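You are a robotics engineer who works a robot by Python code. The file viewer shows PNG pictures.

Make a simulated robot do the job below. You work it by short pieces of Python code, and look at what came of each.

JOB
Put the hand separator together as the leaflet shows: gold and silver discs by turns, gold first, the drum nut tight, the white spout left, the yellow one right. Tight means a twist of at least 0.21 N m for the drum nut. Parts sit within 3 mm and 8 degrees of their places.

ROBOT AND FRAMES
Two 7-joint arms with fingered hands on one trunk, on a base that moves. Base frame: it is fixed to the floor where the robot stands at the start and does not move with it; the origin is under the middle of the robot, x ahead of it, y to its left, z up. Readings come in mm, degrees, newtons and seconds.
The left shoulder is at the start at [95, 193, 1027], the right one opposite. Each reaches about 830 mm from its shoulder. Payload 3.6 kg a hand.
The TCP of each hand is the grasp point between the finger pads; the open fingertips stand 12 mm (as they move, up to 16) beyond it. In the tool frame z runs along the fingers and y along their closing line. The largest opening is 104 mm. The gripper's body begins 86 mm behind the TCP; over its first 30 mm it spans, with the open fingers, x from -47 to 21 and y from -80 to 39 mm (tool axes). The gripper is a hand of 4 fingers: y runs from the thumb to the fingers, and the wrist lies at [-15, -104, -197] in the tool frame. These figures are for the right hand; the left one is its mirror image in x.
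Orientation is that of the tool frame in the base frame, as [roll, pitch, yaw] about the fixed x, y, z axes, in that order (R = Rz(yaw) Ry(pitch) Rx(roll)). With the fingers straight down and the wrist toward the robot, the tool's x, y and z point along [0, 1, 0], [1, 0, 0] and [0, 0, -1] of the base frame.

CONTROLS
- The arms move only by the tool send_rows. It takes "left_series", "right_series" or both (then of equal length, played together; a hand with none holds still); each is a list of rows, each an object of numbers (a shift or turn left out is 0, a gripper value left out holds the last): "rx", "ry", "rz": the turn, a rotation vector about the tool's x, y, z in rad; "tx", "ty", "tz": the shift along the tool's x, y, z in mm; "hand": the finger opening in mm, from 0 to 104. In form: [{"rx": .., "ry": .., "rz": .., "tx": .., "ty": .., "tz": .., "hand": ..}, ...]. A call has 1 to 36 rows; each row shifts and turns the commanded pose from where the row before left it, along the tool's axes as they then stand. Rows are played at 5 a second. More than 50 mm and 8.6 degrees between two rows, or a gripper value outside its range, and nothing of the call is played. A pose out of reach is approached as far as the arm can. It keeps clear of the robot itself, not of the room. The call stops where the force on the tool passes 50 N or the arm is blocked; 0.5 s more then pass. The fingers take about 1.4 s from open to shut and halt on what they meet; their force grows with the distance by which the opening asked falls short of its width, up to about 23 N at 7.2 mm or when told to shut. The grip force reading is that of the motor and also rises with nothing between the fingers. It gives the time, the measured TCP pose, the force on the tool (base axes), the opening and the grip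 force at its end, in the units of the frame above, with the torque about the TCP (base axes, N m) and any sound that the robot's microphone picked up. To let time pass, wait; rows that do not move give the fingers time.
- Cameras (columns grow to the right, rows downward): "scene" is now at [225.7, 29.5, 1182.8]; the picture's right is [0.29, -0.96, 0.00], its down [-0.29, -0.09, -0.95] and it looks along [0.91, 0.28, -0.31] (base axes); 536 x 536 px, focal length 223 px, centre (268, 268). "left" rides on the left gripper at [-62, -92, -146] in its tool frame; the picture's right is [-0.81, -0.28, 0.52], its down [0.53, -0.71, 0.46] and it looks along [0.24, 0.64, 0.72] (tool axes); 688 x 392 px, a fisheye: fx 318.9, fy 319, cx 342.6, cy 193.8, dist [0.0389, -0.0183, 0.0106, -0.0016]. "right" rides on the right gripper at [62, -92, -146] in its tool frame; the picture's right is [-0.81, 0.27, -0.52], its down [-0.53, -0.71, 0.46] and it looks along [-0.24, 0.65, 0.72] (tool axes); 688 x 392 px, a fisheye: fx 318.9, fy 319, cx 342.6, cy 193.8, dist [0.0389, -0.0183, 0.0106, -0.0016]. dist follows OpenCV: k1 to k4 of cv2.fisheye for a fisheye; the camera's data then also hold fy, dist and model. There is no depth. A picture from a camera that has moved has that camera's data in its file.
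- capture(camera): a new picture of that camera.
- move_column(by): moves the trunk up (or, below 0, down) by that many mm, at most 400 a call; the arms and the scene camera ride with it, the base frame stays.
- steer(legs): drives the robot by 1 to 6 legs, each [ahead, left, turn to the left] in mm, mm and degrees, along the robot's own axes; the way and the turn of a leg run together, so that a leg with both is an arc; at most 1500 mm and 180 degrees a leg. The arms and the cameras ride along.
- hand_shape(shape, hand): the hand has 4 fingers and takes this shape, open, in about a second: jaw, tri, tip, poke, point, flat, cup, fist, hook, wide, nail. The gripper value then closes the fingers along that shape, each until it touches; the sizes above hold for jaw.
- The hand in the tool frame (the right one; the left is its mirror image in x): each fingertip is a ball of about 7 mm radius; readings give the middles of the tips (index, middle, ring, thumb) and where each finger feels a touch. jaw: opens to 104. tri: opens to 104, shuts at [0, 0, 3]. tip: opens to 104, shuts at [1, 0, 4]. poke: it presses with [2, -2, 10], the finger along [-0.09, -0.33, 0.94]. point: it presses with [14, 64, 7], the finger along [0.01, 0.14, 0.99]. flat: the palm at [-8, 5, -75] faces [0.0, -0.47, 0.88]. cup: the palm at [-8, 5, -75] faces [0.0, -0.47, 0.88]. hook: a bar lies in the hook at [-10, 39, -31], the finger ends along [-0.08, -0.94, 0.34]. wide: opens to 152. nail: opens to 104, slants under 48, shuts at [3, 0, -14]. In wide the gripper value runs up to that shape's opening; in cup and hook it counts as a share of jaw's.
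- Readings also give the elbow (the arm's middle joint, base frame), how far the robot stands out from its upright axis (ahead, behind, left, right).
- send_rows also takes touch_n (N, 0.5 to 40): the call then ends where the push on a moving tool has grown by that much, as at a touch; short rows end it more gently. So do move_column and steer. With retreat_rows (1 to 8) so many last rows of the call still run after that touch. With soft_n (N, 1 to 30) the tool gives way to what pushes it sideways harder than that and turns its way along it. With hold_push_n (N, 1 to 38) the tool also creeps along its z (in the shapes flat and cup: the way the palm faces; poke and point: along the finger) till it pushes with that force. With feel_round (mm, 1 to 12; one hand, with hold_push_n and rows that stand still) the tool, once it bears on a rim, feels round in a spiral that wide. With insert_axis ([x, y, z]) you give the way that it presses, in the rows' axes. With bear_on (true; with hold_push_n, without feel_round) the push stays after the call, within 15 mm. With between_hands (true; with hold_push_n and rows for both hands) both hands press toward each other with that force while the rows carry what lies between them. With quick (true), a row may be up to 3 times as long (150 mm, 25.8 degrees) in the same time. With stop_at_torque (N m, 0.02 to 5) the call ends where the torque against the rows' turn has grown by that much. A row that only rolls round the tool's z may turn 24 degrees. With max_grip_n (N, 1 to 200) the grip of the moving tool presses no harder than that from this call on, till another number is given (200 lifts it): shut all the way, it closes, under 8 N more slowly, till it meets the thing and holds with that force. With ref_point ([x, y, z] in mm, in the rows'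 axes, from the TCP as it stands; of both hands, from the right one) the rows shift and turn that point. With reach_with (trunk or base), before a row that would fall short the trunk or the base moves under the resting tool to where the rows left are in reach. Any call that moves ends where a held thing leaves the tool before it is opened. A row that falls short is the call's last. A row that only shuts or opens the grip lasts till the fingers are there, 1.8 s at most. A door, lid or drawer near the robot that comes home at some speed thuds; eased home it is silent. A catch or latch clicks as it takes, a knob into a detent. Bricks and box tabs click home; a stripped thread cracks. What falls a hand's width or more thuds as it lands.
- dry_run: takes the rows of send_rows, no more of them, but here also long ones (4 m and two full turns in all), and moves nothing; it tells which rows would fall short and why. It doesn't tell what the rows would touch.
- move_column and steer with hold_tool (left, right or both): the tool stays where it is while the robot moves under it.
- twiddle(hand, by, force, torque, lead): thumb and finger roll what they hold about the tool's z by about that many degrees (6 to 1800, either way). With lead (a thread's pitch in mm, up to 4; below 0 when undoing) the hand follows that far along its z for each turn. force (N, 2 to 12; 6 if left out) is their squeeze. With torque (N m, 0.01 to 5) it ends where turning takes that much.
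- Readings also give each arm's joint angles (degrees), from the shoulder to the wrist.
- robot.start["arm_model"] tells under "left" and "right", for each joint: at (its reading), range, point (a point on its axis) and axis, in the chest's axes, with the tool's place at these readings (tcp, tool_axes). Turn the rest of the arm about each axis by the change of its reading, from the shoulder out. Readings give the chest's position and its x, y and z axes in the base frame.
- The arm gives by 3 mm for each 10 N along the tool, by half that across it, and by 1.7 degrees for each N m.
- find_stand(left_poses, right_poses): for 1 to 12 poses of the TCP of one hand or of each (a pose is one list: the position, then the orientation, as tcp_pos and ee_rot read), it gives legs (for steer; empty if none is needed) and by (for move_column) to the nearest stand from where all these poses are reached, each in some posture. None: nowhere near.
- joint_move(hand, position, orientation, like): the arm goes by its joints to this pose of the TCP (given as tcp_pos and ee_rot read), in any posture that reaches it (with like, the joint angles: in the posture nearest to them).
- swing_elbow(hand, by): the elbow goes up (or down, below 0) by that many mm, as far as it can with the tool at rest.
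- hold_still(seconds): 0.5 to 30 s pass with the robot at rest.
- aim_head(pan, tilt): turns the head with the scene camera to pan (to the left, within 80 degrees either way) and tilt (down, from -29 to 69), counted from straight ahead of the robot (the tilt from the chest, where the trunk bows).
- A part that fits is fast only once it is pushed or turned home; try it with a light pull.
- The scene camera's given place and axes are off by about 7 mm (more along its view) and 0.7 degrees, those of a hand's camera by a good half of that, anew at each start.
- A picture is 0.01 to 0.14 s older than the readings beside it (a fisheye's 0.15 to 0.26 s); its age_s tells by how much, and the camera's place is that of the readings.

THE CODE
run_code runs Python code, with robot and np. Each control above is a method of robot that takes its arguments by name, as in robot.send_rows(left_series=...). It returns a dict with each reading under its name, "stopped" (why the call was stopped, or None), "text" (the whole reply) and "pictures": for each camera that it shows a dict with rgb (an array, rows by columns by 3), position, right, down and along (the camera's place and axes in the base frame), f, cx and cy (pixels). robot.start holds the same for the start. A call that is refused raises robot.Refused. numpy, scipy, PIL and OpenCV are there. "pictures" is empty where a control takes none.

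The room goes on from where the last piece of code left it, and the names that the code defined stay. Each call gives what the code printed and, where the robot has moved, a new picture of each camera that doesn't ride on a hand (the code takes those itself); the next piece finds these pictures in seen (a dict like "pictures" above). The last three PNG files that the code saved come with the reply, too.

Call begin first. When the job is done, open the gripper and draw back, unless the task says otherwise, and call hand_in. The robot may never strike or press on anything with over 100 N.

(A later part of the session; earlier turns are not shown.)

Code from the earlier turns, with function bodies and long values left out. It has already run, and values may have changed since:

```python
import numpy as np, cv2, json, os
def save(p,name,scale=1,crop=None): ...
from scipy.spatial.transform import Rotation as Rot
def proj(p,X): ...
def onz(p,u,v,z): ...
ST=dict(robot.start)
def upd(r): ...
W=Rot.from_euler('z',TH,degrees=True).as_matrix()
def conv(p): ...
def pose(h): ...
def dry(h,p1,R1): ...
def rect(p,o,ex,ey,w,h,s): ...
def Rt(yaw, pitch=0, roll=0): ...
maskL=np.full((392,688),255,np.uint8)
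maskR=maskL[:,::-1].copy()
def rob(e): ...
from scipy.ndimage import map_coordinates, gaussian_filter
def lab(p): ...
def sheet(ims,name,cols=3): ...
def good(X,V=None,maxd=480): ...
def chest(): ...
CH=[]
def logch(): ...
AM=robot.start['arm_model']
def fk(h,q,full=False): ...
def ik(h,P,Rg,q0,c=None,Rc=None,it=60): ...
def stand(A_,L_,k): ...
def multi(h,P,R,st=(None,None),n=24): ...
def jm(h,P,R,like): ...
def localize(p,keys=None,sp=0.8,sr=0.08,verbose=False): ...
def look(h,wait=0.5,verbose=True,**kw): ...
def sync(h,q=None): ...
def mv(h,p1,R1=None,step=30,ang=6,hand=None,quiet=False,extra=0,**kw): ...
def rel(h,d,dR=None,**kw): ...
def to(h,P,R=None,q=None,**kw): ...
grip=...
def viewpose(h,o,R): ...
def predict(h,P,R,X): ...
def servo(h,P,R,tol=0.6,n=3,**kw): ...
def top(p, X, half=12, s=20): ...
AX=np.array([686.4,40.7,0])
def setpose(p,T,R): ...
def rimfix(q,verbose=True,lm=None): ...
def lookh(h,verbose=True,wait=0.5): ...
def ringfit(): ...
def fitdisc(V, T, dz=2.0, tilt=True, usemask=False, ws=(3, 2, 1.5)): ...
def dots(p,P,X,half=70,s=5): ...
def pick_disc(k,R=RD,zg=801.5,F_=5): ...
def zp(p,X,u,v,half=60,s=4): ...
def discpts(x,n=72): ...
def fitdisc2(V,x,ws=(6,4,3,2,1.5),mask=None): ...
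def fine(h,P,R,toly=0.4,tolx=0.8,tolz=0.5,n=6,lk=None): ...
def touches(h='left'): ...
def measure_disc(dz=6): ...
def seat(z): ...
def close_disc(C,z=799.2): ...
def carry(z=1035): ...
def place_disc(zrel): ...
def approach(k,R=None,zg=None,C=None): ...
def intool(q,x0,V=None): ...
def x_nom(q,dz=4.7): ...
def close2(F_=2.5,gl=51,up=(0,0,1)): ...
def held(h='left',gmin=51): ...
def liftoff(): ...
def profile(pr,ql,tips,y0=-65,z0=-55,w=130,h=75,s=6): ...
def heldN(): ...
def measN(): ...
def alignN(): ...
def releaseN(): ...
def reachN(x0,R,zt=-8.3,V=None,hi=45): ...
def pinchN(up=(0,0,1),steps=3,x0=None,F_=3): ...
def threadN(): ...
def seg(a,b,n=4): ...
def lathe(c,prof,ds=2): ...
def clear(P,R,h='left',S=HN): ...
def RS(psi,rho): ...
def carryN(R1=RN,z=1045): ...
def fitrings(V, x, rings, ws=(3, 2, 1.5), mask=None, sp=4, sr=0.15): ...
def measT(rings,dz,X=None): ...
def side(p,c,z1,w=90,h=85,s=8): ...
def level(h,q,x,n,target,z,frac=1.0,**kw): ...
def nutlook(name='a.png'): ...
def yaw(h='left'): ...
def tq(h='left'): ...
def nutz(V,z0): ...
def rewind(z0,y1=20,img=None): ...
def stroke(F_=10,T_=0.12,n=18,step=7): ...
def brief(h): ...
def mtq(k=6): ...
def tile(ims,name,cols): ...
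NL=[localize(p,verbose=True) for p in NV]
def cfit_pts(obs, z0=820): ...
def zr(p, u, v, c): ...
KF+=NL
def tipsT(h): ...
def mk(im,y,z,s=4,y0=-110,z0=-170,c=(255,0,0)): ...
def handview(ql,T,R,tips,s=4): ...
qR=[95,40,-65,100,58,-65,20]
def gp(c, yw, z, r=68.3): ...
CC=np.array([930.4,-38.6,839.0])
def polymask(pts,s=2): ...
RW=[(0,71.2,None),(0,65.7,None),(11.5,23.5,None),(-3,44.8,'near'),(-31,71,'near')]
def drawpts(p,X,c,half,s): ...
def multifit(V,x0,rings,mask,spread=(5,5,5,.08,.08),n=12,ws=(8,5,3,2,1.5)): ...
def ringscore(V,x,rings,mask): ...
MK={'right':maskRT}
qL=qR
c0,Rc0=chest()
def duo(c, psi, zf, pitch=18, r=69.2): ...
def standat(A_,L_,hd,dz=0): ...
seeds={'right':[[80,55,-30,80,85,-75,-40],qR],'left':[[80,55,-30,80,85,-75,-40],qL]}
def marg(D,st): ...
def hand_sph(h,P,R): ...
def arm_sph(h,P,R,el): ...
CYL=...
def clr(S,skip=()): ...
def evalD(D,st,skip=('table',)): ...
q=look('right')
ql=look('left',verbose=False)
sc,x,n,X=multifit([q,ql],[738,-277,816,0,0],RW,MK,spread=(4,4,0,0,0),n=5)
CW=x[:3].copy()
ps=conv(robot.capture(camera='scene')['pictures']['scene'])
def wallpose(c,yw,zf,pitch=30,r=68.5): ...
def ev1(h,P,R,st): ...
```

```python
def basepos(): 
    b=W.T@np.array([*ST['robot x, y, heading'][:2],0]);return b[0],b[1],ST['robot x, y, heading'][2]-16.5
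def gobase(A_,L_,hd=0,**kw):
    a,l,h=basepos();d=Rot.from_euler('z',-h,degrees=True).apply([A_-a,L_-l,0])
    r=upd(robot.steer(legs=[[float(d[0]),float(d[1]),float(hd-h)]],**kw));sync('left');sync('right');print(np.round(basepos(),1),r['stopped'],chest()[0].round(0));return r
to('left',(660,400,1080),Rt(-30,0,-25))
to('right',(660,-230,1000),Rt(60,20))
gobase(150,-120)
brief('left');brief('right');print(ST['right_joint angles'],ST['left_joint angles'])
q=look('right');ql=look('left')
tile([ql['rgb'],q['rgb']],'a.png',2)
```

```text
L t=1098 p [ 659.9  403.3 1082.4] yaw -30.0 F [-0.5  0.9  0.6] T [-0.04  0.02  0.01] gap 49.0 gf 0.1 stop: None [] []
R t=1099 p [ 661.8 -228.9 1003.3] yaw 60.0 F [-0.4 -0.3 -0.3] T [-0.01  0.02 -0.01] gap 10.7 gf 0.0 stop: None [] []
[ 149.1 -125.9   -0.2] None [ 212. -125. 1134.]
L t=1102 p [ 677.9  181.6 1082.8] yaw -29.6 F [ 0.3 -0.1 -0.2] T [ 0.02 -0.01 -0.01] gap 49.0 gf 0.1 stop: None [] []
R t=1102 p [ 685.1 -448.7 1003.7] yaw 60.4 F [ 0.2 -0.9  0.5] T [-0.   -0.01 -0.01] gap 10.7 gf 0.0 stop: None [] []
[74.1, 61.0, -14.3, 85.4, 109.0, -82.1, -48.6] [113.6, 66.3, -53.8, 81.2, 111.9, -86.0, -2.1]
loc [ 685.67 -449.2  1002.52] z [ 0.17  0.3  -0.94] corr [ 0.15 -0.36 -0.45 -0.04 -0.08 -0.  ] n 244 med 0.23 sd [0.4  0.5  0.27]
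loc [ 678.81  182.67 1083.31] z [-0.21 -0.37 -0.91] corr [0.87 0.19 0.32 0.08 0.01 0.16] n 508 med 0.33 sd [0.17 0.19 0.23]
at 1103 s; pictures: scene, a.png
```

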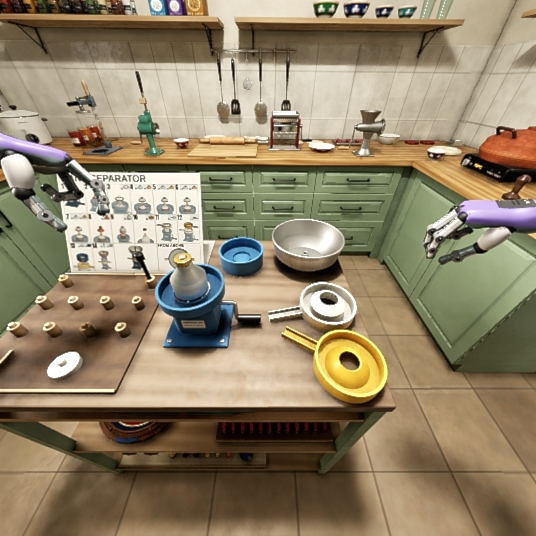

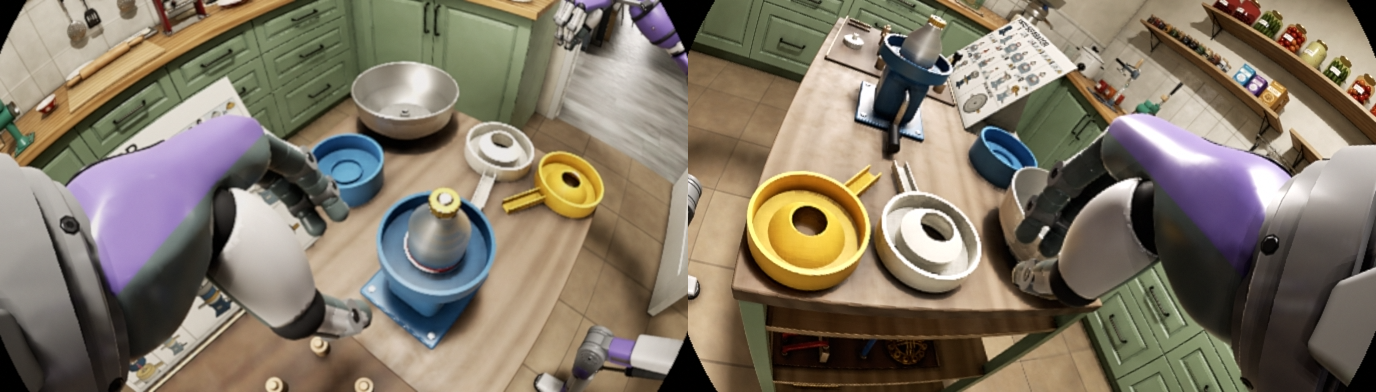

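```python
def armclr(h,skip=('table',)):
    c=clr(arm_sph(h,*pose(h),W.T@np.array(ST[h+'_elbow'])),skip);return {k:round(v) for k,v in c.items() if v<120}
KF+=[q,ql]
to('left',(660,0,1080),Rt(-30,0,-20));print(armclr('left'))
P,R=wallpose(CW,72,808.5);print(P,dry('right',P+[0,0,40],R))
to('right',P+[0,0,90],R,hand=16);q=look('right');ql=look('left')
sc,x,n,X=multifit([q,ql],[*CW[:2],816,0,0],RW,MK,spread=(2,2,0,0,0),n=2,ws=(3,2,1.5));print(sc,x.round(2))
CW=x[:3].copy();CW[2]=816
P,R=wallpose(CW,72,808.5)
to('right',P+[0,0,35],R,q=q,step=15);print(armclr('right',()))
q=fine('right',P+[0,0,35],R,n=3,toly=0.6)
x,n,X=fitrings([q],[*CW,0,0],RW,mask=MK,sr=0.005);print(x.round(2))
ql=look('left')
sheet([drawpts(q,X,x[:3],190,2),drawpts(ql,X,x[:3],95,4)],'a.png',2)
```

```text
L t=1105 p [ 661.     0.1 1081.2] yaw -29.8 F [-1.  -0.2 -0.6] T [ 0.01  0.01 -0.02] gap 49.0 gf 0.1 stop: None [] []
{'hous': 102}
[ 709.3  -348.26  805.76] ['every row is in reach', 'right fingertips at the last pose, as now bent (base frame): [[771.0, -120.0, 848.0], [789.0, -120.0, 848.0], [804.0, -166.0, 889.0], [779.0, -142.0, 836.0]]']
R t=1107 p [ 710.5 -345.5  894.3] yaw 71.9 F [0.1 0.4 0.8] T [ 0.03 -0.02  0.  ] gap 16.0 gf 0.0 stop: None [] []
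loc [ 710.13 -345.59  893.81] z [ 0.16  0.48 -0.86] corr [ 0.24 -0.1   0.5  -0.01 -0.1  -0.02] n 300 med 0.15 sd [0.3  0.53 0.51]
loc [ 661.26    0.28 1081.78] z [-0.17 -0.3  -0.94] corr [-0.43 -0.12  0.74  0.05  0.14  0.07] n 738 med 0.22 sd [0.18 0.33 0.33]
319.09555304609574 [ 731.72 -282.03  816.55   -0.      0.01]
R t=1109 p [ 711.6 -350.1  840.3] yaw 72.4 F [-0.1 -0.2 -0.2] T [0.04 0.03 0.02] gap 16.0 gf 0.0 stop: None [] []
{'bowl': 115, 'table': 73}
  fine 0 err tool [1.64 1.14 0.81] ang 0.43 182
  fine 1 err tool [-0.2   1.77  0.1 ] ang 0.37 184
  fine 2 err tool [-0.64 -0.99  1.81] ang 0.51 208
  fine 3 err tool [-0.06 -1.    0.14] ang 0.27 210
[ 731.21 -283.23  816.92   -0.      0.01]
loc [ 661.42    0.23 1081.72] z [-0.17 -0.3  -0.94] corr [-0.27 -0.17  0.63  0.05  0.14  0.07] n 739 med 0.19 sd [0.17 0.18 0.35]
at 1113 s; pictures: scene, a.png
```

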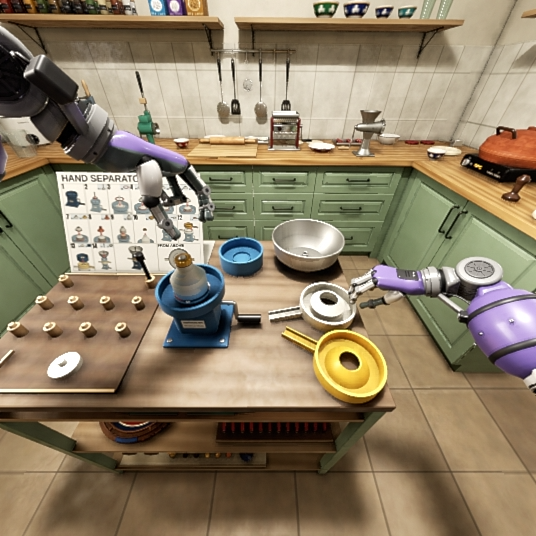

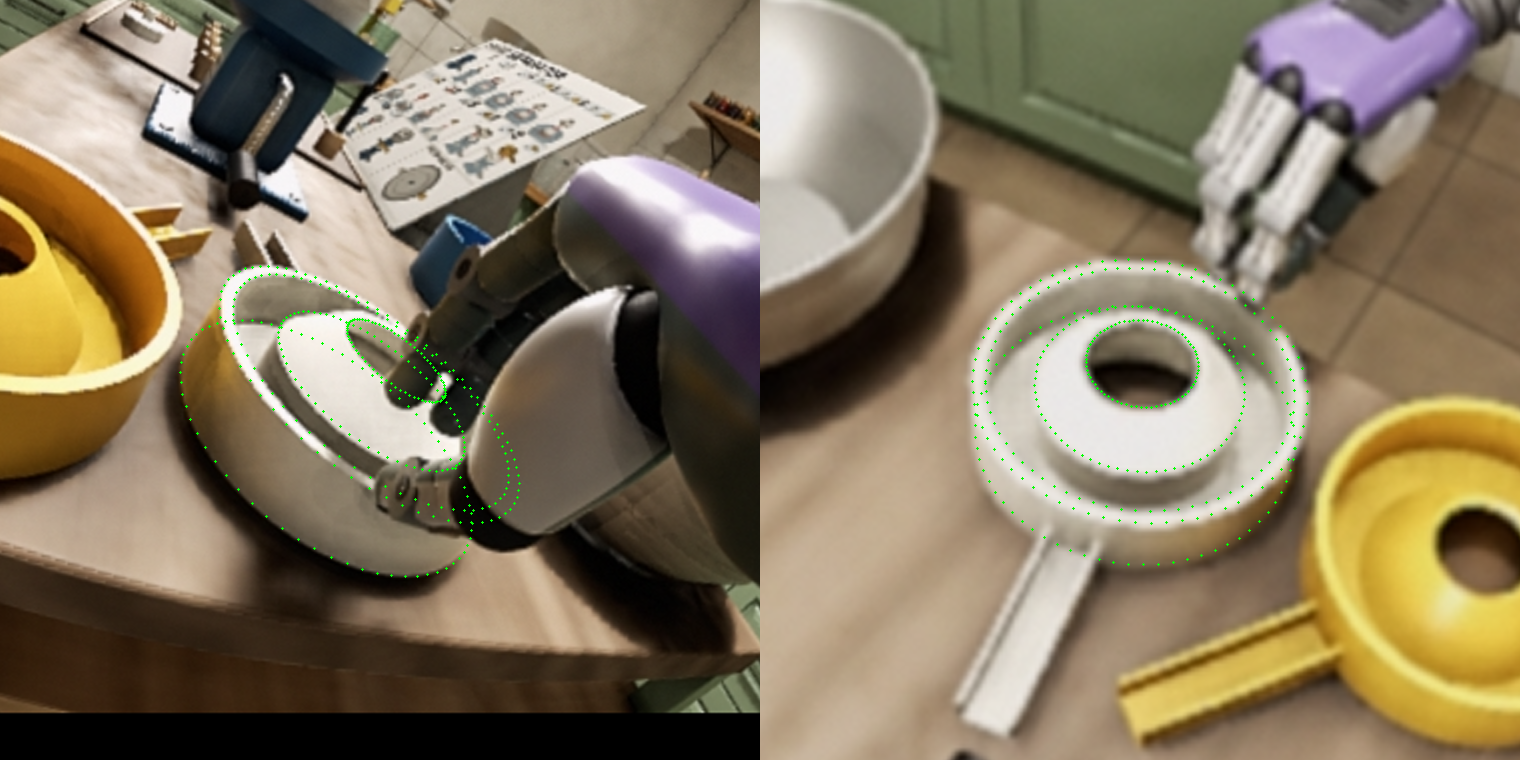

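```python
P,R=wallpose(x,72,808.5)
to('right',P,R,q=q,step=3,touch_n=3);print(armclr('right',()))
q=look('right');print((R.T@(q['tcp']-P)).round(1),touches('right'),ST['right_fingertips'])
grip('right',7,3,max_grip_n=200);brief('right');print(ST['right_fingertips'])
grip('right',3.5,3);brief('right');print(ST['right_fingertips'])
q=look('right');ql=look('left',verbose=False)
x1,n,X=fitrings([q,ql],x,RW,mask=MK);print(x1.round(2))
sheet([drawpts(q,X,x[:3],190,2),drawpts(ql,X,x[:3],95,4)],'a.png',2)
```

```text
R t=1115 p [ 709.1 -352.   805.5] yaw 72.5 F [-0.7 -0.2  0.6] T [-0.03 -0.02  0.  ] gap 16.0 gf 0.1 stop: None [] []
{'bowl': 118, 'table': 39}
loc [ 708.56 -352.95  806.35] z [ 0.15  0.47 -0.87] corr [-0.41 -0.68  1.2   0.05 -0.07 -0.07] n 132 med 0.17 sd [0.37 0.61 0.53]
[ 0.  -2.4 -2. ] [] [[9.3, 14.1, 4.0], [-8.7, 15.0, 4.1], [-24.7, -6.1, -54.5], [0.3, -16.3, 2.3]]
R t=1117 p [ 709.1 -352.   805.7] yaw 72.5 F [-0.8  1.3  0.6] T [-0.   -0.01 -0.02] gap 7.7 gf 3.1 stop: None ['right_mean force: [0.06, 0.05, 0.1]', 'right_touch: [[9.2, 5.9, 1.4], [-10.1, 5.0, 0.4], -, [-0.1, -2.2, 4.6]]'] []
[[7.5, 10.3, 2.8], [-9.3, 9.4, 3.3], [-24.7, -5.9, -63.3], [0.3, -7.1, 2.6]]
R t=1118 p [ 709.2 -351.9  805.6] yaw 72.5 F [ 0.  -0.2  0.1] T [-0.02  0.01  0.  ] gap 7.2 gf 11.4 stop: None ['right_mean force: [0.22, 0.02, 0.04]', 'right_touch: [[8.2, 5.0, 1.1], [-11.1, 4.5, 1.2], -, [0.5, -1.9, 4.1]]'] []
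[[7.5, 10.3, 2.8], [-8.3, 8.7, 2.1], [-24.9, -4.2, -64.4], [0.4, -6.0, 0.6]]
loc [ 709.46 -352.2   805.54] z [ 0.15  0.47 -0.87] corr [ 0.41  0.2   0.3   0.02  0.   -0.04] n 149 med 0.16 sd [0.42 0.72 0.64]
[ 731.24 -283.74  818.18    0.01   -0.  ]
at 1120 s; pictures: scene, a.png
```

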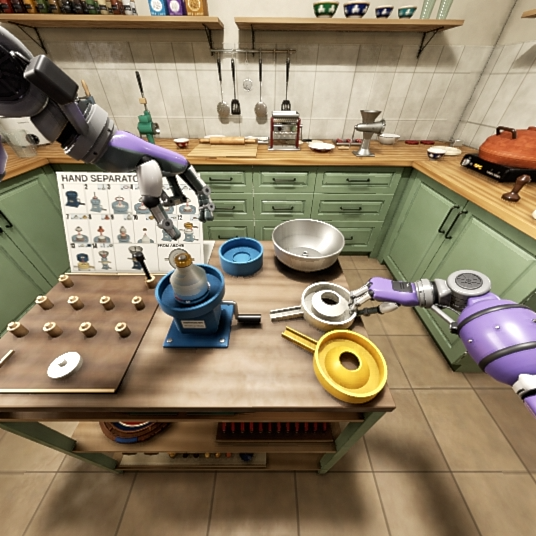

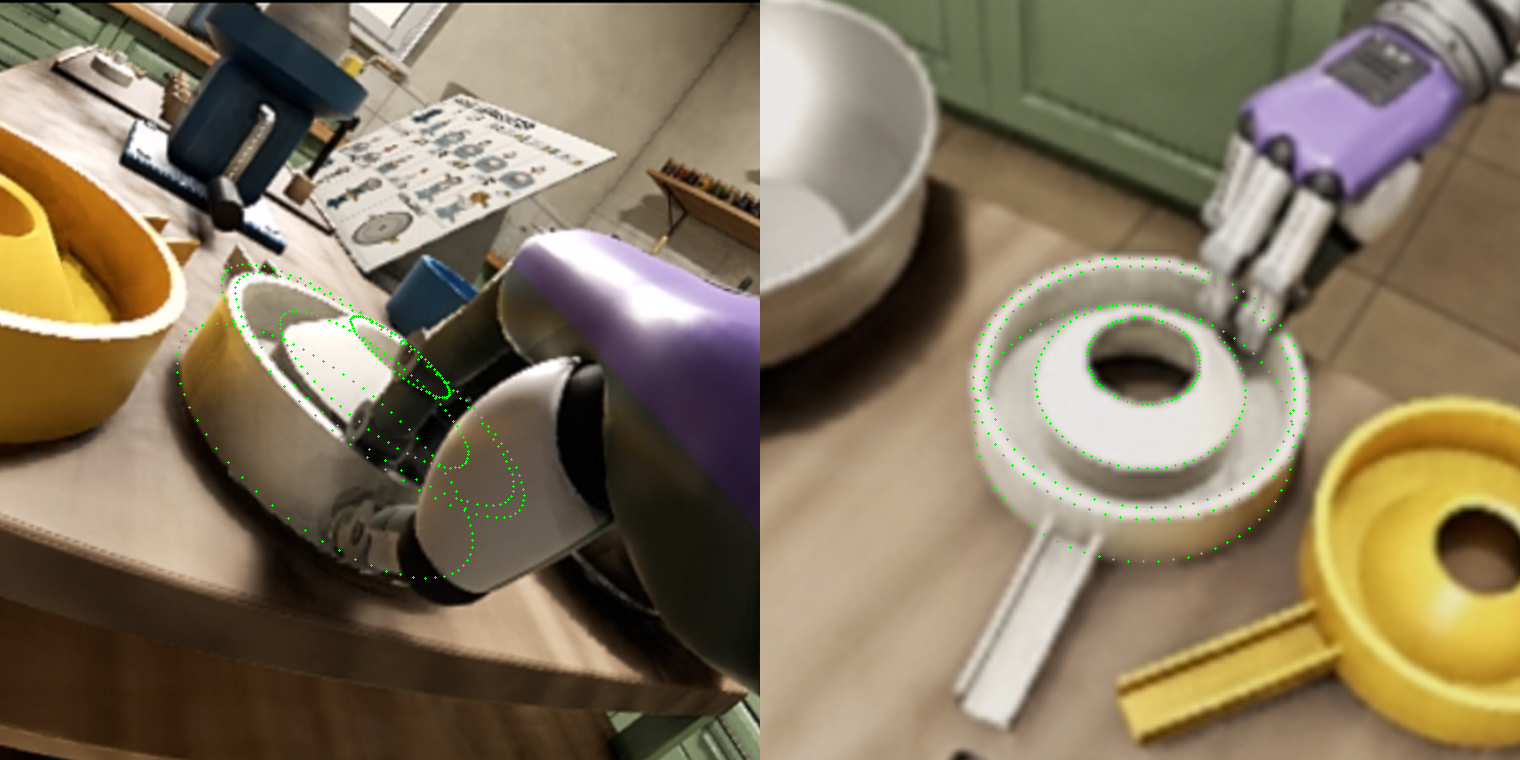

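```python
def part(rings,x,mk=None,ws=(5,3,2,1.5),n=1,spread=(2,2,2,.03,.03),show=True,half=(190,95)):
    global q,ql
    q=look('right',verbose=False);ql=look('left',verbose=False,wait=0)
    sc,x,nn,X=multifit([q,ql],x,rings,mk or MK,spread=spread,n=n,ws=ws)
    print('part',x[:3].round(1),'normal(deg)',np.degrees(nn[:2]).round(1),'score %.0f'%sc,'| tcp',q['tcp'].round(1),'in tool',(q['R'].T@(x[:3]-q['tcp'])).round(1),(q['R'].T@nn).round(3))
    if show: sheet([drawpts(q,X,x[:3],half[0],380//half[0]),drawpts(ql,X,x[:3],half[1],380//half[1])],'a.png',2)
    return x
rel('right',[0,0,10],step=2.5,extra=2);print(ST['right_fingertips'])
x=part(RW,x1+[0,0,8,0,0],n=4)
rel('right',[0,0,16],step=3,extra=4);print(ST['right_fingertips'])
x=part(RW,x+[0,0,15,0,0],n=4)
upd(robot.hold_still(seconds=2));brief('right');print(ST['right_fingertips'])
x=part(RW,x,n=3)
```

```text
R t=1121 p [ 708.8 -350.4  814.8] yaw 72.4 F [ 1.1 -0.3 -0.8] T [-0.02  0.05 -0.02] gap 6.1 gf 8.6 stop: None ['right_mean force: [-0.38, -0.11, -0.29]', 'right_touch: [[9.4, 6.0, 0.1], [-10.7, 4.8, 1.2], -, [0.1, -1.7, 4.6]]'] []
[[9.2, 9.1, 3.2], [-9.0, 9.0, 4.2], [-24.9, -4.2, -64.4], [0.1, -6.7, 2.3]]
part [ 728.9 -283.   823.4] normal(deg) [1.  2.5] score 219 | tcp [ 709.6 -351.7  815.3] in tool [ 2.4 65.9 28.2] [-0.01  0.53 -0.84]
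R t=1124 p [ 707.9 -350.6  832.5] yaw 72.5 F [-0.2 -0.3 -0.4] T [-0.07  0.01  0.  ] gap 5.9 gf 7.2 stop: None ['right_mean force: [0.2, 0.11, -0.45]', 'right_touch: [[9.7, 6.8, 0.1], [-10.7, 3.4, 1.0], -, [0.6, -3.6, 5.4]]'] []
[[8.5, 10.0, 4.3], [-9.5, 9.6, 2.5], [-24.9, -4.2, -64.4], [0.7, -7.6, 2.1]]
part [ 731.4 -283.3  838.5] normal(deg) [0.7 4. ] score 216 | tcp [ 708.4 -351.5  832.3] in tool [-1.2 65.6 30.1] [ 0.01  0.55 -0.83]
R t=1126 p [ 707.9 -350.6  832.5] yaw 72.5 F [ 0.  -0.3 -1. ] T [-0.06  0.01  0.  ] gap 5.9 gf 9.5 stop: None ['right_mean force: [0.05, -0.1, -0.84]', 'right_touch: [[9.1, 7.7, -1.6], [-9.4, 4.7, -0.4], -, [0.4, -1.8, 4.6]]'] []
[[8.4, 9.2, 3.7], [-9.1, 8.9, 3.0], [-24.9, -4.2, -64.4], [0.7, -7.6, 2.1]]
part [ 730.9 -283.8  838.8] normal(deg) [0.8 5.1] score 190 | tcp [ 708.2 -352.   832.5] in tool [-1.  65.7 30. ] [ 0.01  0.57 -0.82]
at 1127 s; pictures: scene, a.png
```

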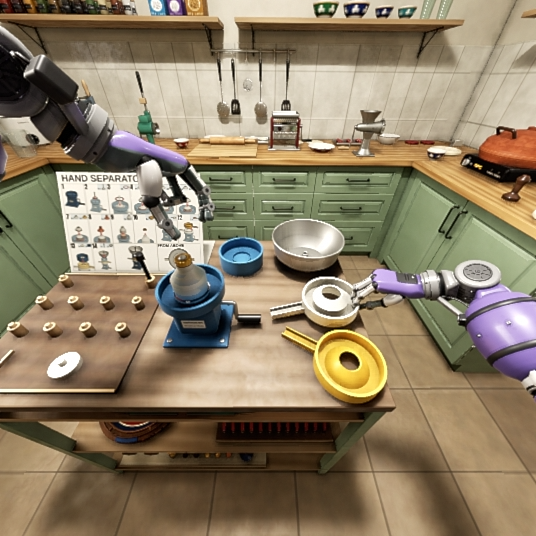

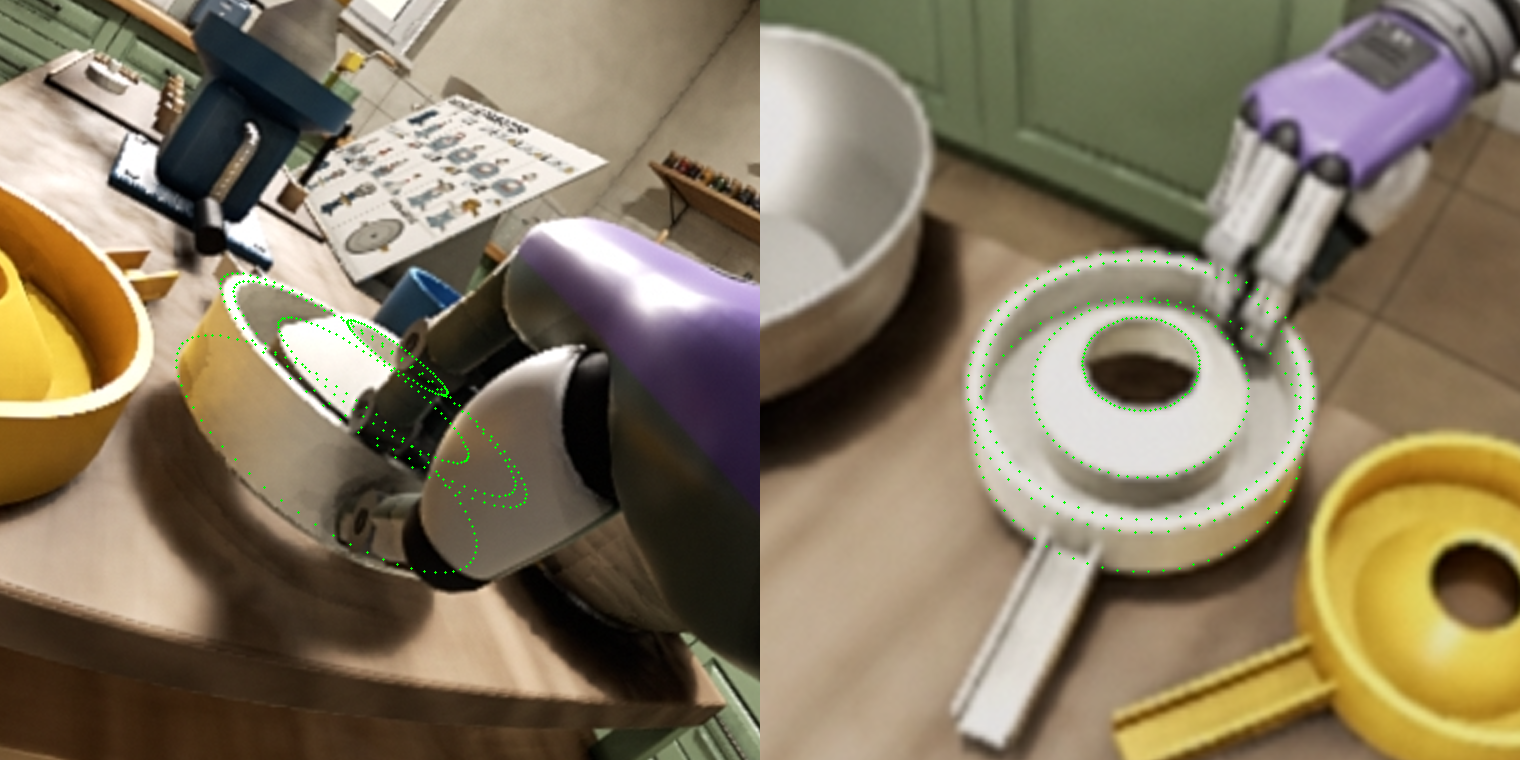

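```python
for i in range(2):
    upd(robot.hold_still(seconds=5));print(ST['right_gripper_force'],touches('right'),ST['right_fingertips'])
    x=part(RW,x,n=4)
```

```text
5.9 ['right_touch: [[9.2, 7.2, 0.6], [-9.3, 3.9, 0.4], -, [-0.6, -2.2, 5.2]]'] [[7.3, 9.6, 4.2], [-8.3, 8.9, 3.8], [-24.6, -4.2, -64.9], [0.1, -6.7, 1.8]]
part [ 730.1 -282.2  836.3] normal(deg) [-0.5  5.7] score 212 | tcp [ 708.4 -351.3  832.3] in tool [ 0.3 65.  32.3] [ 0.04  0.57 -0.82]
8.6 ['right_touch: [[9.5, 7.7, -1.1], [-11.2, 5.1, 0.4], -, [0.6, -3.3, 4.5]]'] [[8.7, 9.6, 4.2], [-9.5, 9.2, 3.3], [-24.6, -4.3, -63.8], [0.1, -7.5, 1.6]]
part [ 731.3 -283.1  836.9] normal(deg) [-1.3  5. ] score 219 | tcp [ 708.2 -351.6  832. ] in tool [-1.2 65.3 31.5] [ 0.05  0.56 -0.83]
at 1138 s; pictures: scene, a.png
```

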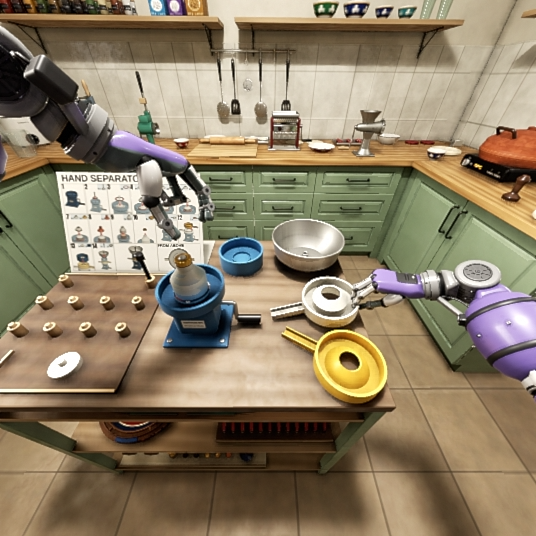

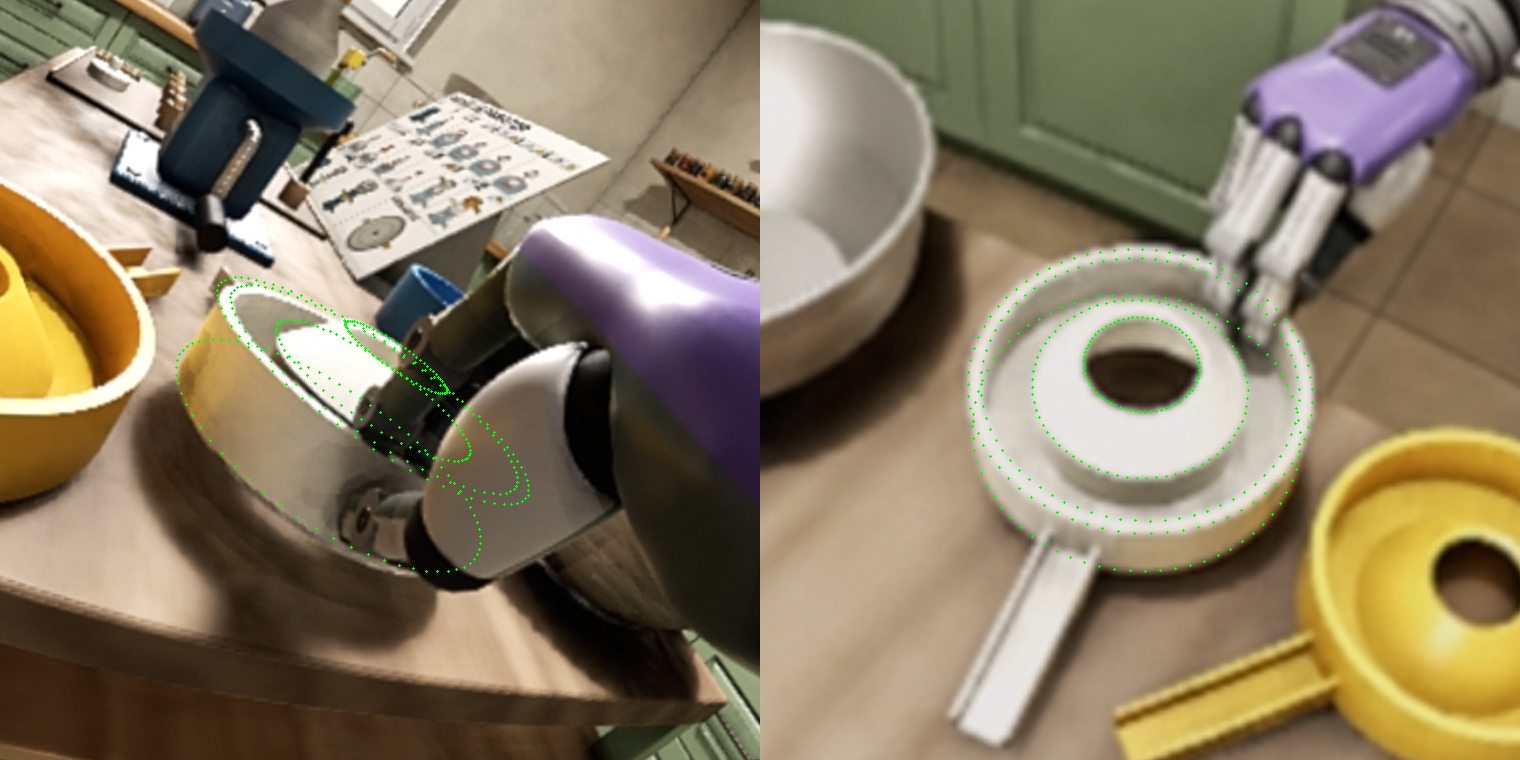

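```python
rel('right',[0,0,-24],step=3,touch_n=3)
grip('right',14,3);x=part(RW,[731,-283,816.5,0,0],n=3,show=False)
P,R=wallpose(x,74,804.0)
to('right',P,R,q=q,step=2,touch_n=3)
q=look('right');print((R.T@(q['tcp']-P)).round(1),touches('right'))
grip('right',7,2);grip('right',1.5,3);brief('right');print(ST['right_fingertips'])
x=part(RW,x,n=2,show=False)
rel('right',[0,0,25],step=4,extra=2)
x=part(RW,x+[0,0,22,0,0],n=4)
upd(robot.hold_still(seconds=8));print(ST['right_gripper_force'],touches('right'),ST['right_fingertips'])
x=part(RW,x,n=4)
```

```text
R t=1140 p [ 709.6 -352.6  806.7] yaw 72.5 F [ 0.6  0.3 -0.5] T [-0.02  0.04  0.01] gap 4.2 gf 6.3 stop: None ['right_touch: [[8.1, 5.3, 0.3], [-10.8, 4.3, 0.5], -, [0.5, -2.4, 5.1]]'] []
part [ 733.1 -285.5  816.6] normal(deg) [0.3 0.2] score 223 | tcp [ 709.2 -352.5  807.7] in tool [-2.5 66.1 27.5] [-0.01  0.5  -0.87]
R t=1143 p [ 713.7 -351.6  801.6] yaw 73.9 F [-0.1  0.8  0.3] T [ 0.03 -0.01 -0.05] gap 12.2 gf 0.0 stop: None [] []
loc [ 713.28 -351.91  801.82] z [ 0.14  0.48 -0.87] corr [-0.01 -0.32  0.88  0.03  0.   -0.02] n 134 med 0.17 sd [0.41 0.71 0.67]
[0.8 1.1 0. ] []
R t=1146 p [ 713.7 -351.5  801.5] yaw 73.8 F [-0.3  0.2  0.5] T [-0.06  0.02 -0.01] gap 5.7 gf 22.9 stop: None ['right_mean force: [-0.19, 0.25, -0.08]', 'right_touch: [[9.5, 4.9, 1.1], [-8.8, 5.3, 1.6], -, [0.1, -0.8, 3.0]]'] []
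[[8.9, 8.2, 3.3], [-6.9, 9.5, 3.1], [-25.0, -4.8, -65.3], [0.4, -5.8, 1.1]]
part [ 728.5 -285.1  819.9] normal(deg) [-1.8 -2.9] score 205 | tcp [ 713.1 -351.9  800.7] in tool [ 3.8 68.9 17.2] [ 0.01  0.45 -0.9 ]
R t=1149 p [ 712.9 -352.1  826.3] yaw 73.8 F [ 0.1 -0.6 -0.6] T [-0.07  0.    0.01] gap 6.0 gf 22.8 stop: None ['right_mean force: [-0.18, -0.15, -0.82]', 'right_touch: [[9.3, 5.3, 1.3], [-11.9, 3.1, 0.1], -, [0.3, -2.4, 2.9]]'] []
part [ 729.  -289.4  845.2] normal(deg) [-5.7 -3.3] score 68 | tcp [ 713.1 -352.5  826.9] in tool [ 2.4 65.5 16.7] [ 0.08  0.42 -0.9 ]
23.5 ['right_touch: [[10.6, 4.0, 0.9], [-10.1, 4.4, 0.9], -, [-1.2, -2.2, 3.6]]'] [[8.9, 8.2, 3.3], [-8.5, 7.8, 3.3], [-25.0, -4.4, -66.6], [0.5, -6.2, 0.8]]
part [ 732.  -289.6  847.8] normal(deg) [-4.3 -6.3] score 157 | tcp [ 713.5 -352.3  826.2] in tool [-0.2 67.4 13.9] [ 0.04  0.39 -0.92]
at 1158 s; pictures: scene, a.png
```

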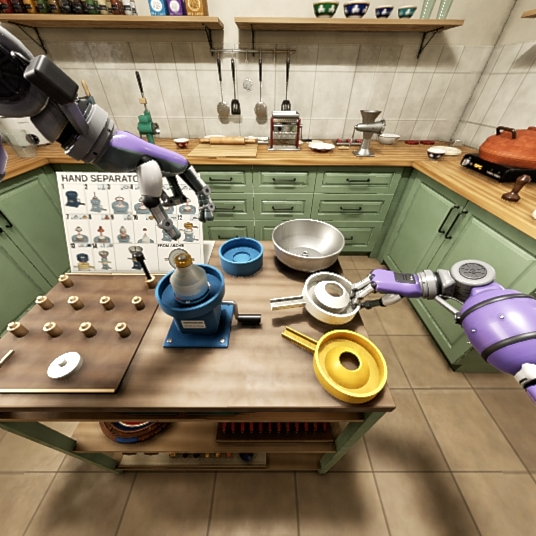

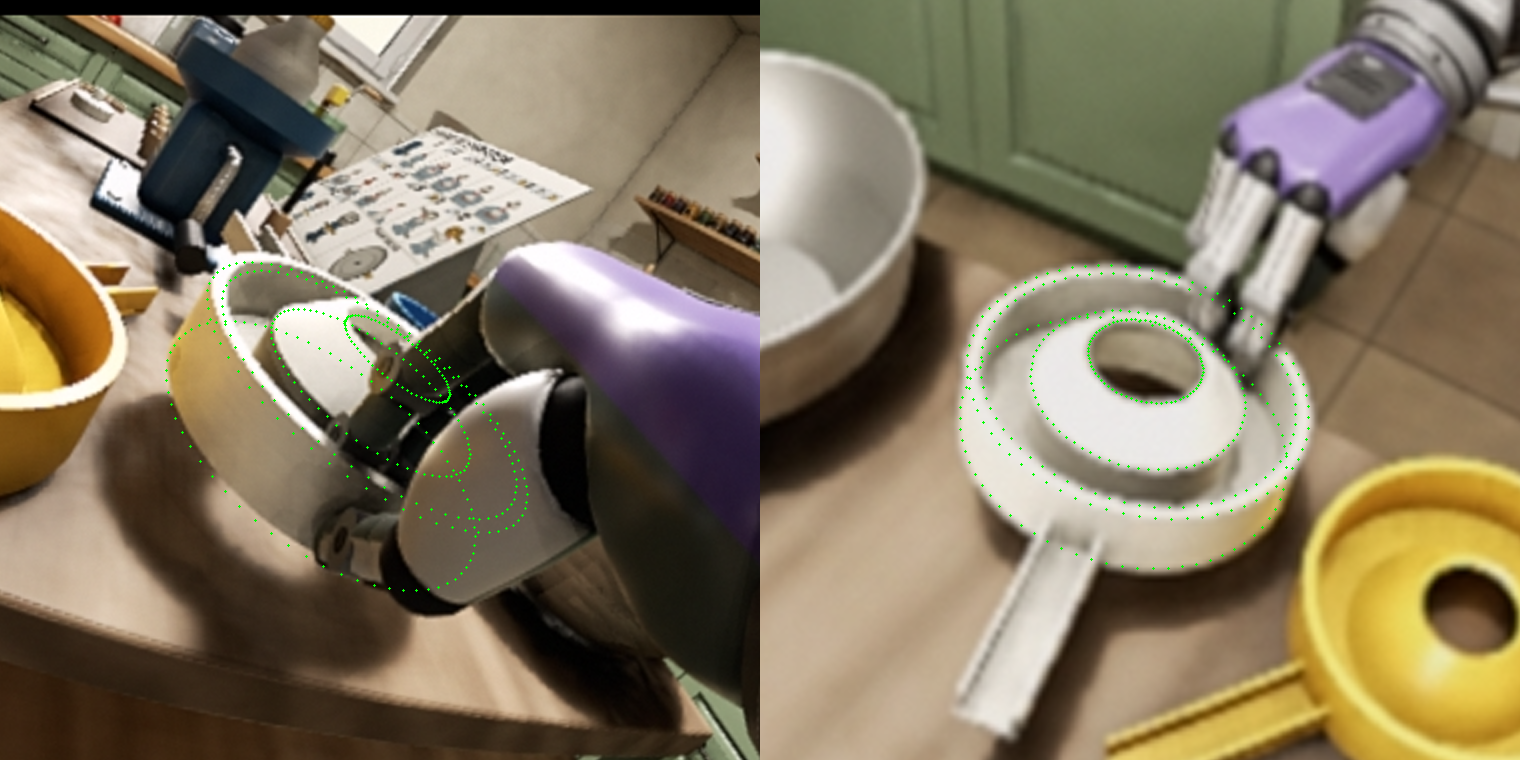

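```python
rel('right',[0,0,-25],step=3,touch_n=4)
grip('right',14,3);x=part(RW,[731,-286,816.5,0,0],n=5,show=False)
P,R=wallpose(x,74,804.0)
to('right',P,R,q=q,step=2,touch_n=3)
q=look('right');print((R.T@(q['tcp']-P)).round(1),touches('right'))
grip('right',7,2);grip('right',3.0,3);brief('right');print(ST['right_fingertips'])
x=part(RW,x,n=2,show=False)
rel('right',[0,0,25],step=4,extra=2)
x=part(RW,x+[0,0,22,0,0],n=4)
for i in range(3):
    upd(robot.hold_still(seconds=3));print(ST['right_gripper_force'],touches('right'),ST['right_fingertips'])
    x=part(RW,x,n=4)
```

```text
R t=1160 p [ 714.8 -351.5  801.2] yaw 73.8 F [-0.2 -0.6 -0.8] T [-0.1  -0.01  0.  ] gap 5.0 gf 23.0 stop: None ['right_touch: [[10.1, 3.1, 1.2], [-10.6, 4.7, -0.4], -, [-0.3, -2.0, 3.1]]'] []
part [ 729.7 -283.5  815.9] normal(deg) [0.4 0.2] score 220 | tcp [ 714.  -351.8  800.8] in tool [ 3.9 68.1 22. ] [-0.01  0.51 -0.86]
R t=1163 p [ 711.6 -350.6  800.7] yaw 74.2 F [ 0.4 -0.2  0.6] T [-0.02 -0.01  0.01] gap 14.5 gf 0.0 stop: None [] []
loc [ 710.6  -350.34  801.57] z [ 0.14  0.48 -0.86] corr [-0.19  0.3   0.88 -0.05  0.08  0.03] n 135 med 0.14 sd [0.32 0.64 0.48]
[-0.   0.8  0.1] []
R t=1166 p [ 711.8 -350.5  800.8] yaw 74.3 F [-0.5  0.1  0. ] T [-0.05  0.03  0.01] gap 7.0 gf 12.7 stop: None ['right_mean force: [0.14, 0.05, 0.42]', 'right_touch: [[9.0, 5.2, 0.9], [-9.2, 4.1, 1.4], -, [0.7, -1.0, 4.3]]'] []
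[[9.5, 9.4, 2.9], [-8.1, 7.1, 3.0], [-25.3, -4.3, -65.9], [1.8, -6.6, 1.3]]
part [ 728.4 -283.5  818.1] normal(deg) [-0.1 -1.5] score 215 | tcp [ 710.4 -350.8  801.2] in tool [ 1.  68.7 20.2] [-0.01  0.48 -0.88]
R t=1168 p [ 709.4 -349.9  826.6] yaw 74.4 F [-1.   0.2 -0.8] T [-0.05  0.04 -0.03] gap 7.5 gf 13.9 stop: None ['right_mean force: [-0.61, -0.17, -1.16]', 'right_touch: [[8.2, 5.5, 0.9], [-9.1, 4.7, 1.2], -, [0.7, -1.1, 3.8]]'] []
part [ 727.6 -283.3  841.9] normal(deg) [-0.1 -1. ] score 212 | tcp [ 709.9 -350.2  825.9] in tool [ 1.1 68.  20.8] [-0.01  0.48 -0.87]
11.8 ['right_touch: [[9.1, 4.1, 1.1], [-10.4, 4.5, 1.2], -, [0.9, -1.9, 4.1]]'] [[8.8, 8.0, 2.5], [-9.1, 9.3, 3.1], [-25.3, -4.3, -65.9], [0.7, -5.7, 1.7]]
part [ 725.6 -282.8  841.3] normal(deg) [ 0.1 -0.4] score 217 | tcp [ 709.5 -350.2  826. ] in tool [ 2.8 67.6 21.4] [-0.01  0.49 -0.87]
11.5 ['right_touch: [[9.3, 3.7, 1.4], [-9.0, 4.6, 0.7], -, [0.6, -1.9, 4.6]]'] [[8.8, 8.0, 2.5], [-9.1, 9.3, 3.1], [-25.3, -4.3, -65.9], [0.7, -5.7, 1.7]]
part [ 726.5 -282.9  841.3] normal(deg) [ 0.2 -0.6] score 215 | tcp [ 709.7 -350.   825.8] in tool [ 2.1 67.6 21.2] [-0.01  0.49 -0.87]
10.5 ['right_touch: [[7.6, 3.7, 1.0], [-8.9, 3.9, 0.4], -, [1.3, -1.7, 4.5]]'] [[7.8, 8.1, 3.0], [-8.5, 7.6, 2.6], [-25.3, -4.3, -65.9], [1.7, -7.1, 2.8]]
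part [ 727.1 -283.4  841.2] normal(deg) [-0.7 -0.6] score 216 | tcp [ 709.3 -350.2  826. ] in tool [ 1.  67.4 21.3] [ 0.01  0.49 -0.87]
at 1179 s; pictures: scene, a.png
```

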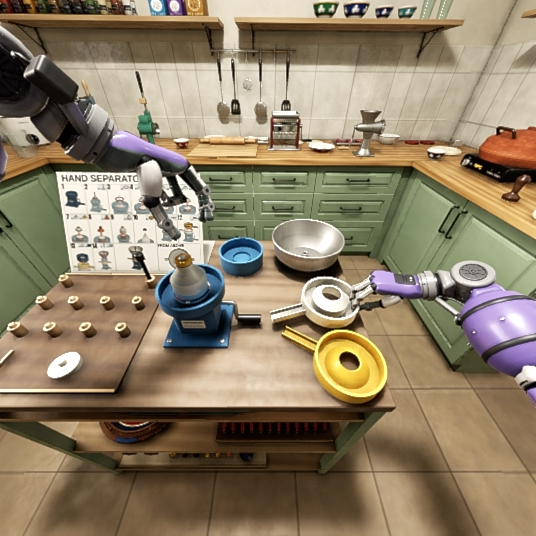

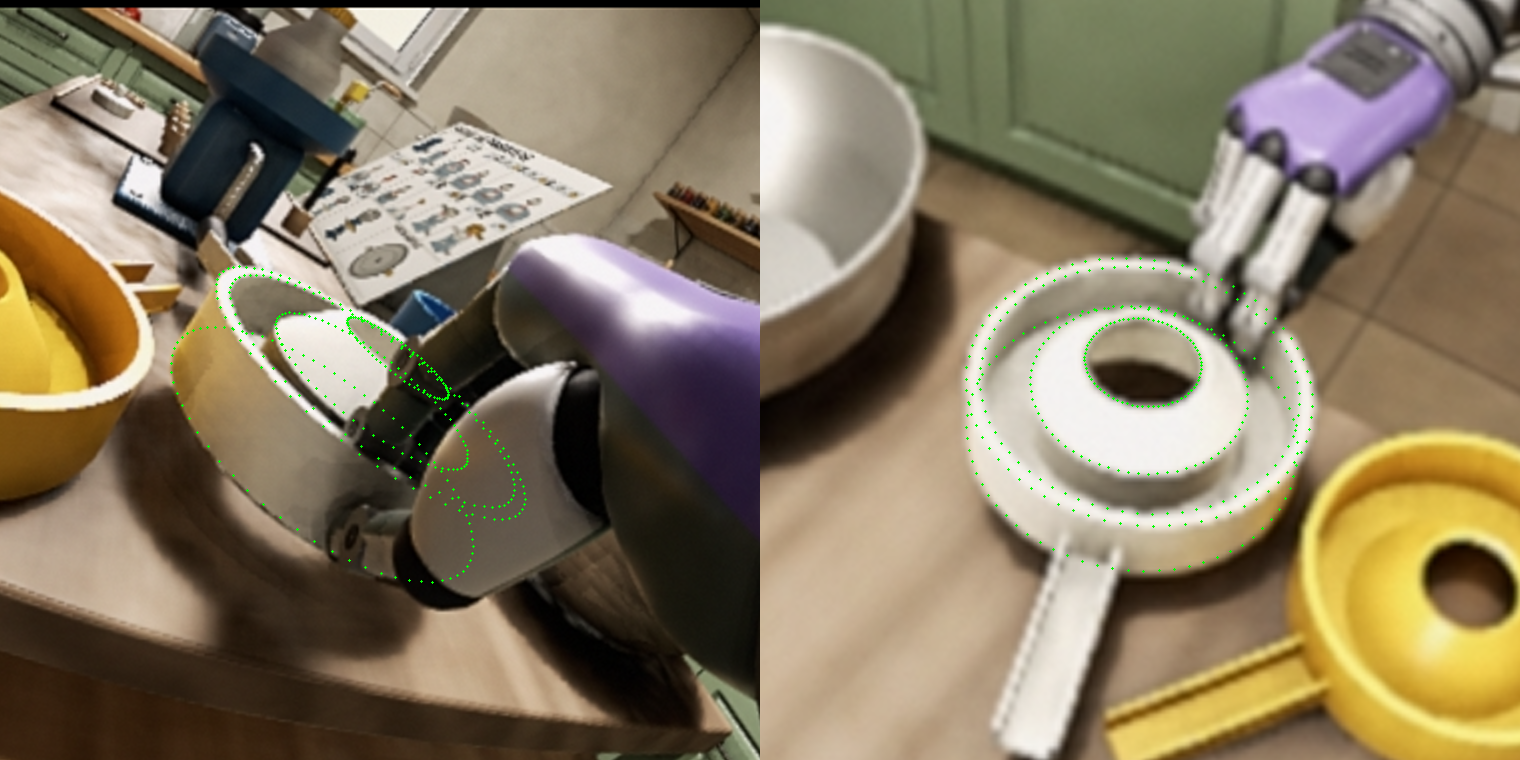

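```python
def troughaz(V,x,az0,span=25,mk=None):
    M=Rot.from_rotvec([x[3],x[4],0]).as_matrix();best=[]
    for az in np.arange(az0-span,az0+span,0.5):
        u=M@[np.cos(np.radians(az)),np.sin(np.radians(az)),0];v=np.cross(M[:,2],u);sc=0
        for p in V:
            I=lab(p);m=(mk or MK).get(p['hand'],maskL if p['hand']=='left' else maskR)
            def smp(lat,rr):
                X=x[:3]+rr[:,None]*u+lat*v-21*M[:,2];uv=proj(p,X)
                ok=(uv[:,0]>2)&(uv[:,0]<685)&(uv[:,1]>2)&(uv[:,1]<389);ok&=m[np.clip(uv[:,1].astype(int),0,391),np.clip(uv[:,0].astype(int),0,687)]>0
                return np.stack([map_coordinates(I[:,:,k],[uv[:,1],uv[:,0]],order=1,mode='nearest') for k in range(3)],-1),ok
            rr=np.linspace(110,153,16)
            for sg in(1,-1):
                a,o1=smp(sg*10.8,rr);b,o2=smp(sg*14,rr);sc+=(np.linalg.norm(a-b,axis=1)*(o1&o2)).sum()
        best.append((sc,az))
    return max(best)[1]
def topview(p,x,h=-21,s=2,half=175):
    im=rect(p,[x[0]+half,x[1]+half,x[2]+h],[0,-1,0],[-1,0,0],2*half,2*half,s).copy();c=half*s
    for a in range(0,360,10):
        d=np.array([-np.sin(np.radians(a)),-np.cos(np.radians(a))]);cv2.line(im,tuple((c+d*s*(150 if a%90==0 else 160)).astype(int).tolist()),tuple((c+d*s*172).astype(int).tolist()),(0,255,0),1)
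    return im
azw=troughaz([ql],x,105);print('az',azw,troughaz([NL[3],NL[5]],np.array([747.8,-289,816,0,0]),90),troughaz([NL[3],NL[5]],np.array([582.9,-290,816,0,0]),50))
ims=[topview(ql,x)]+[rect(p,[AX[0]+175,AX[1]+175,791],[0,-1,0],[-1,0,0],350,350,2) for p in(NL[0],NL[1],NL[5])]
sheet(ims,'b.png',2)
POL,ROL=np.array([660,300,1020.]),Rt(-35,15)
print(dry('left',POL,ROL))
to('left',(660,200,1080),Rt(-35,10),quiet=True);to('left',POL,ROL);print(armclr('left'))
x=part(RW,x,n=2)
save(ql,'c.png',2)
```

```text
az 107.5 89.5 50.5
['every row is in reach', 'left fingertips at the last pose, as now bent (base frame): [[576.0, 458.0, 1023.0], [581.0, 475.0, 1023.0], [536.0, 507.0, 1071.0], [519.0, 486.0, 1007.0]]']
L t=1182 p [ 660.1  301.5 1021.1] yaw -34.6 F [-0.2  0.6 -0.5] T [ 0.01 -0.01  0.01] gap 49.0 gf 0.1 stop: None [] []
{}
part [ 725.8 -285.2  842.3] normal(deg) [-1.2 -0.5] score 178 | tcp [ 709.7 -350.7  826.2] in tool [ 2.3 66.4 19.8] [ 0.02  0.49 -0.87]
at 1183 s; pictures: scene, b.png, a.png, c.png
```

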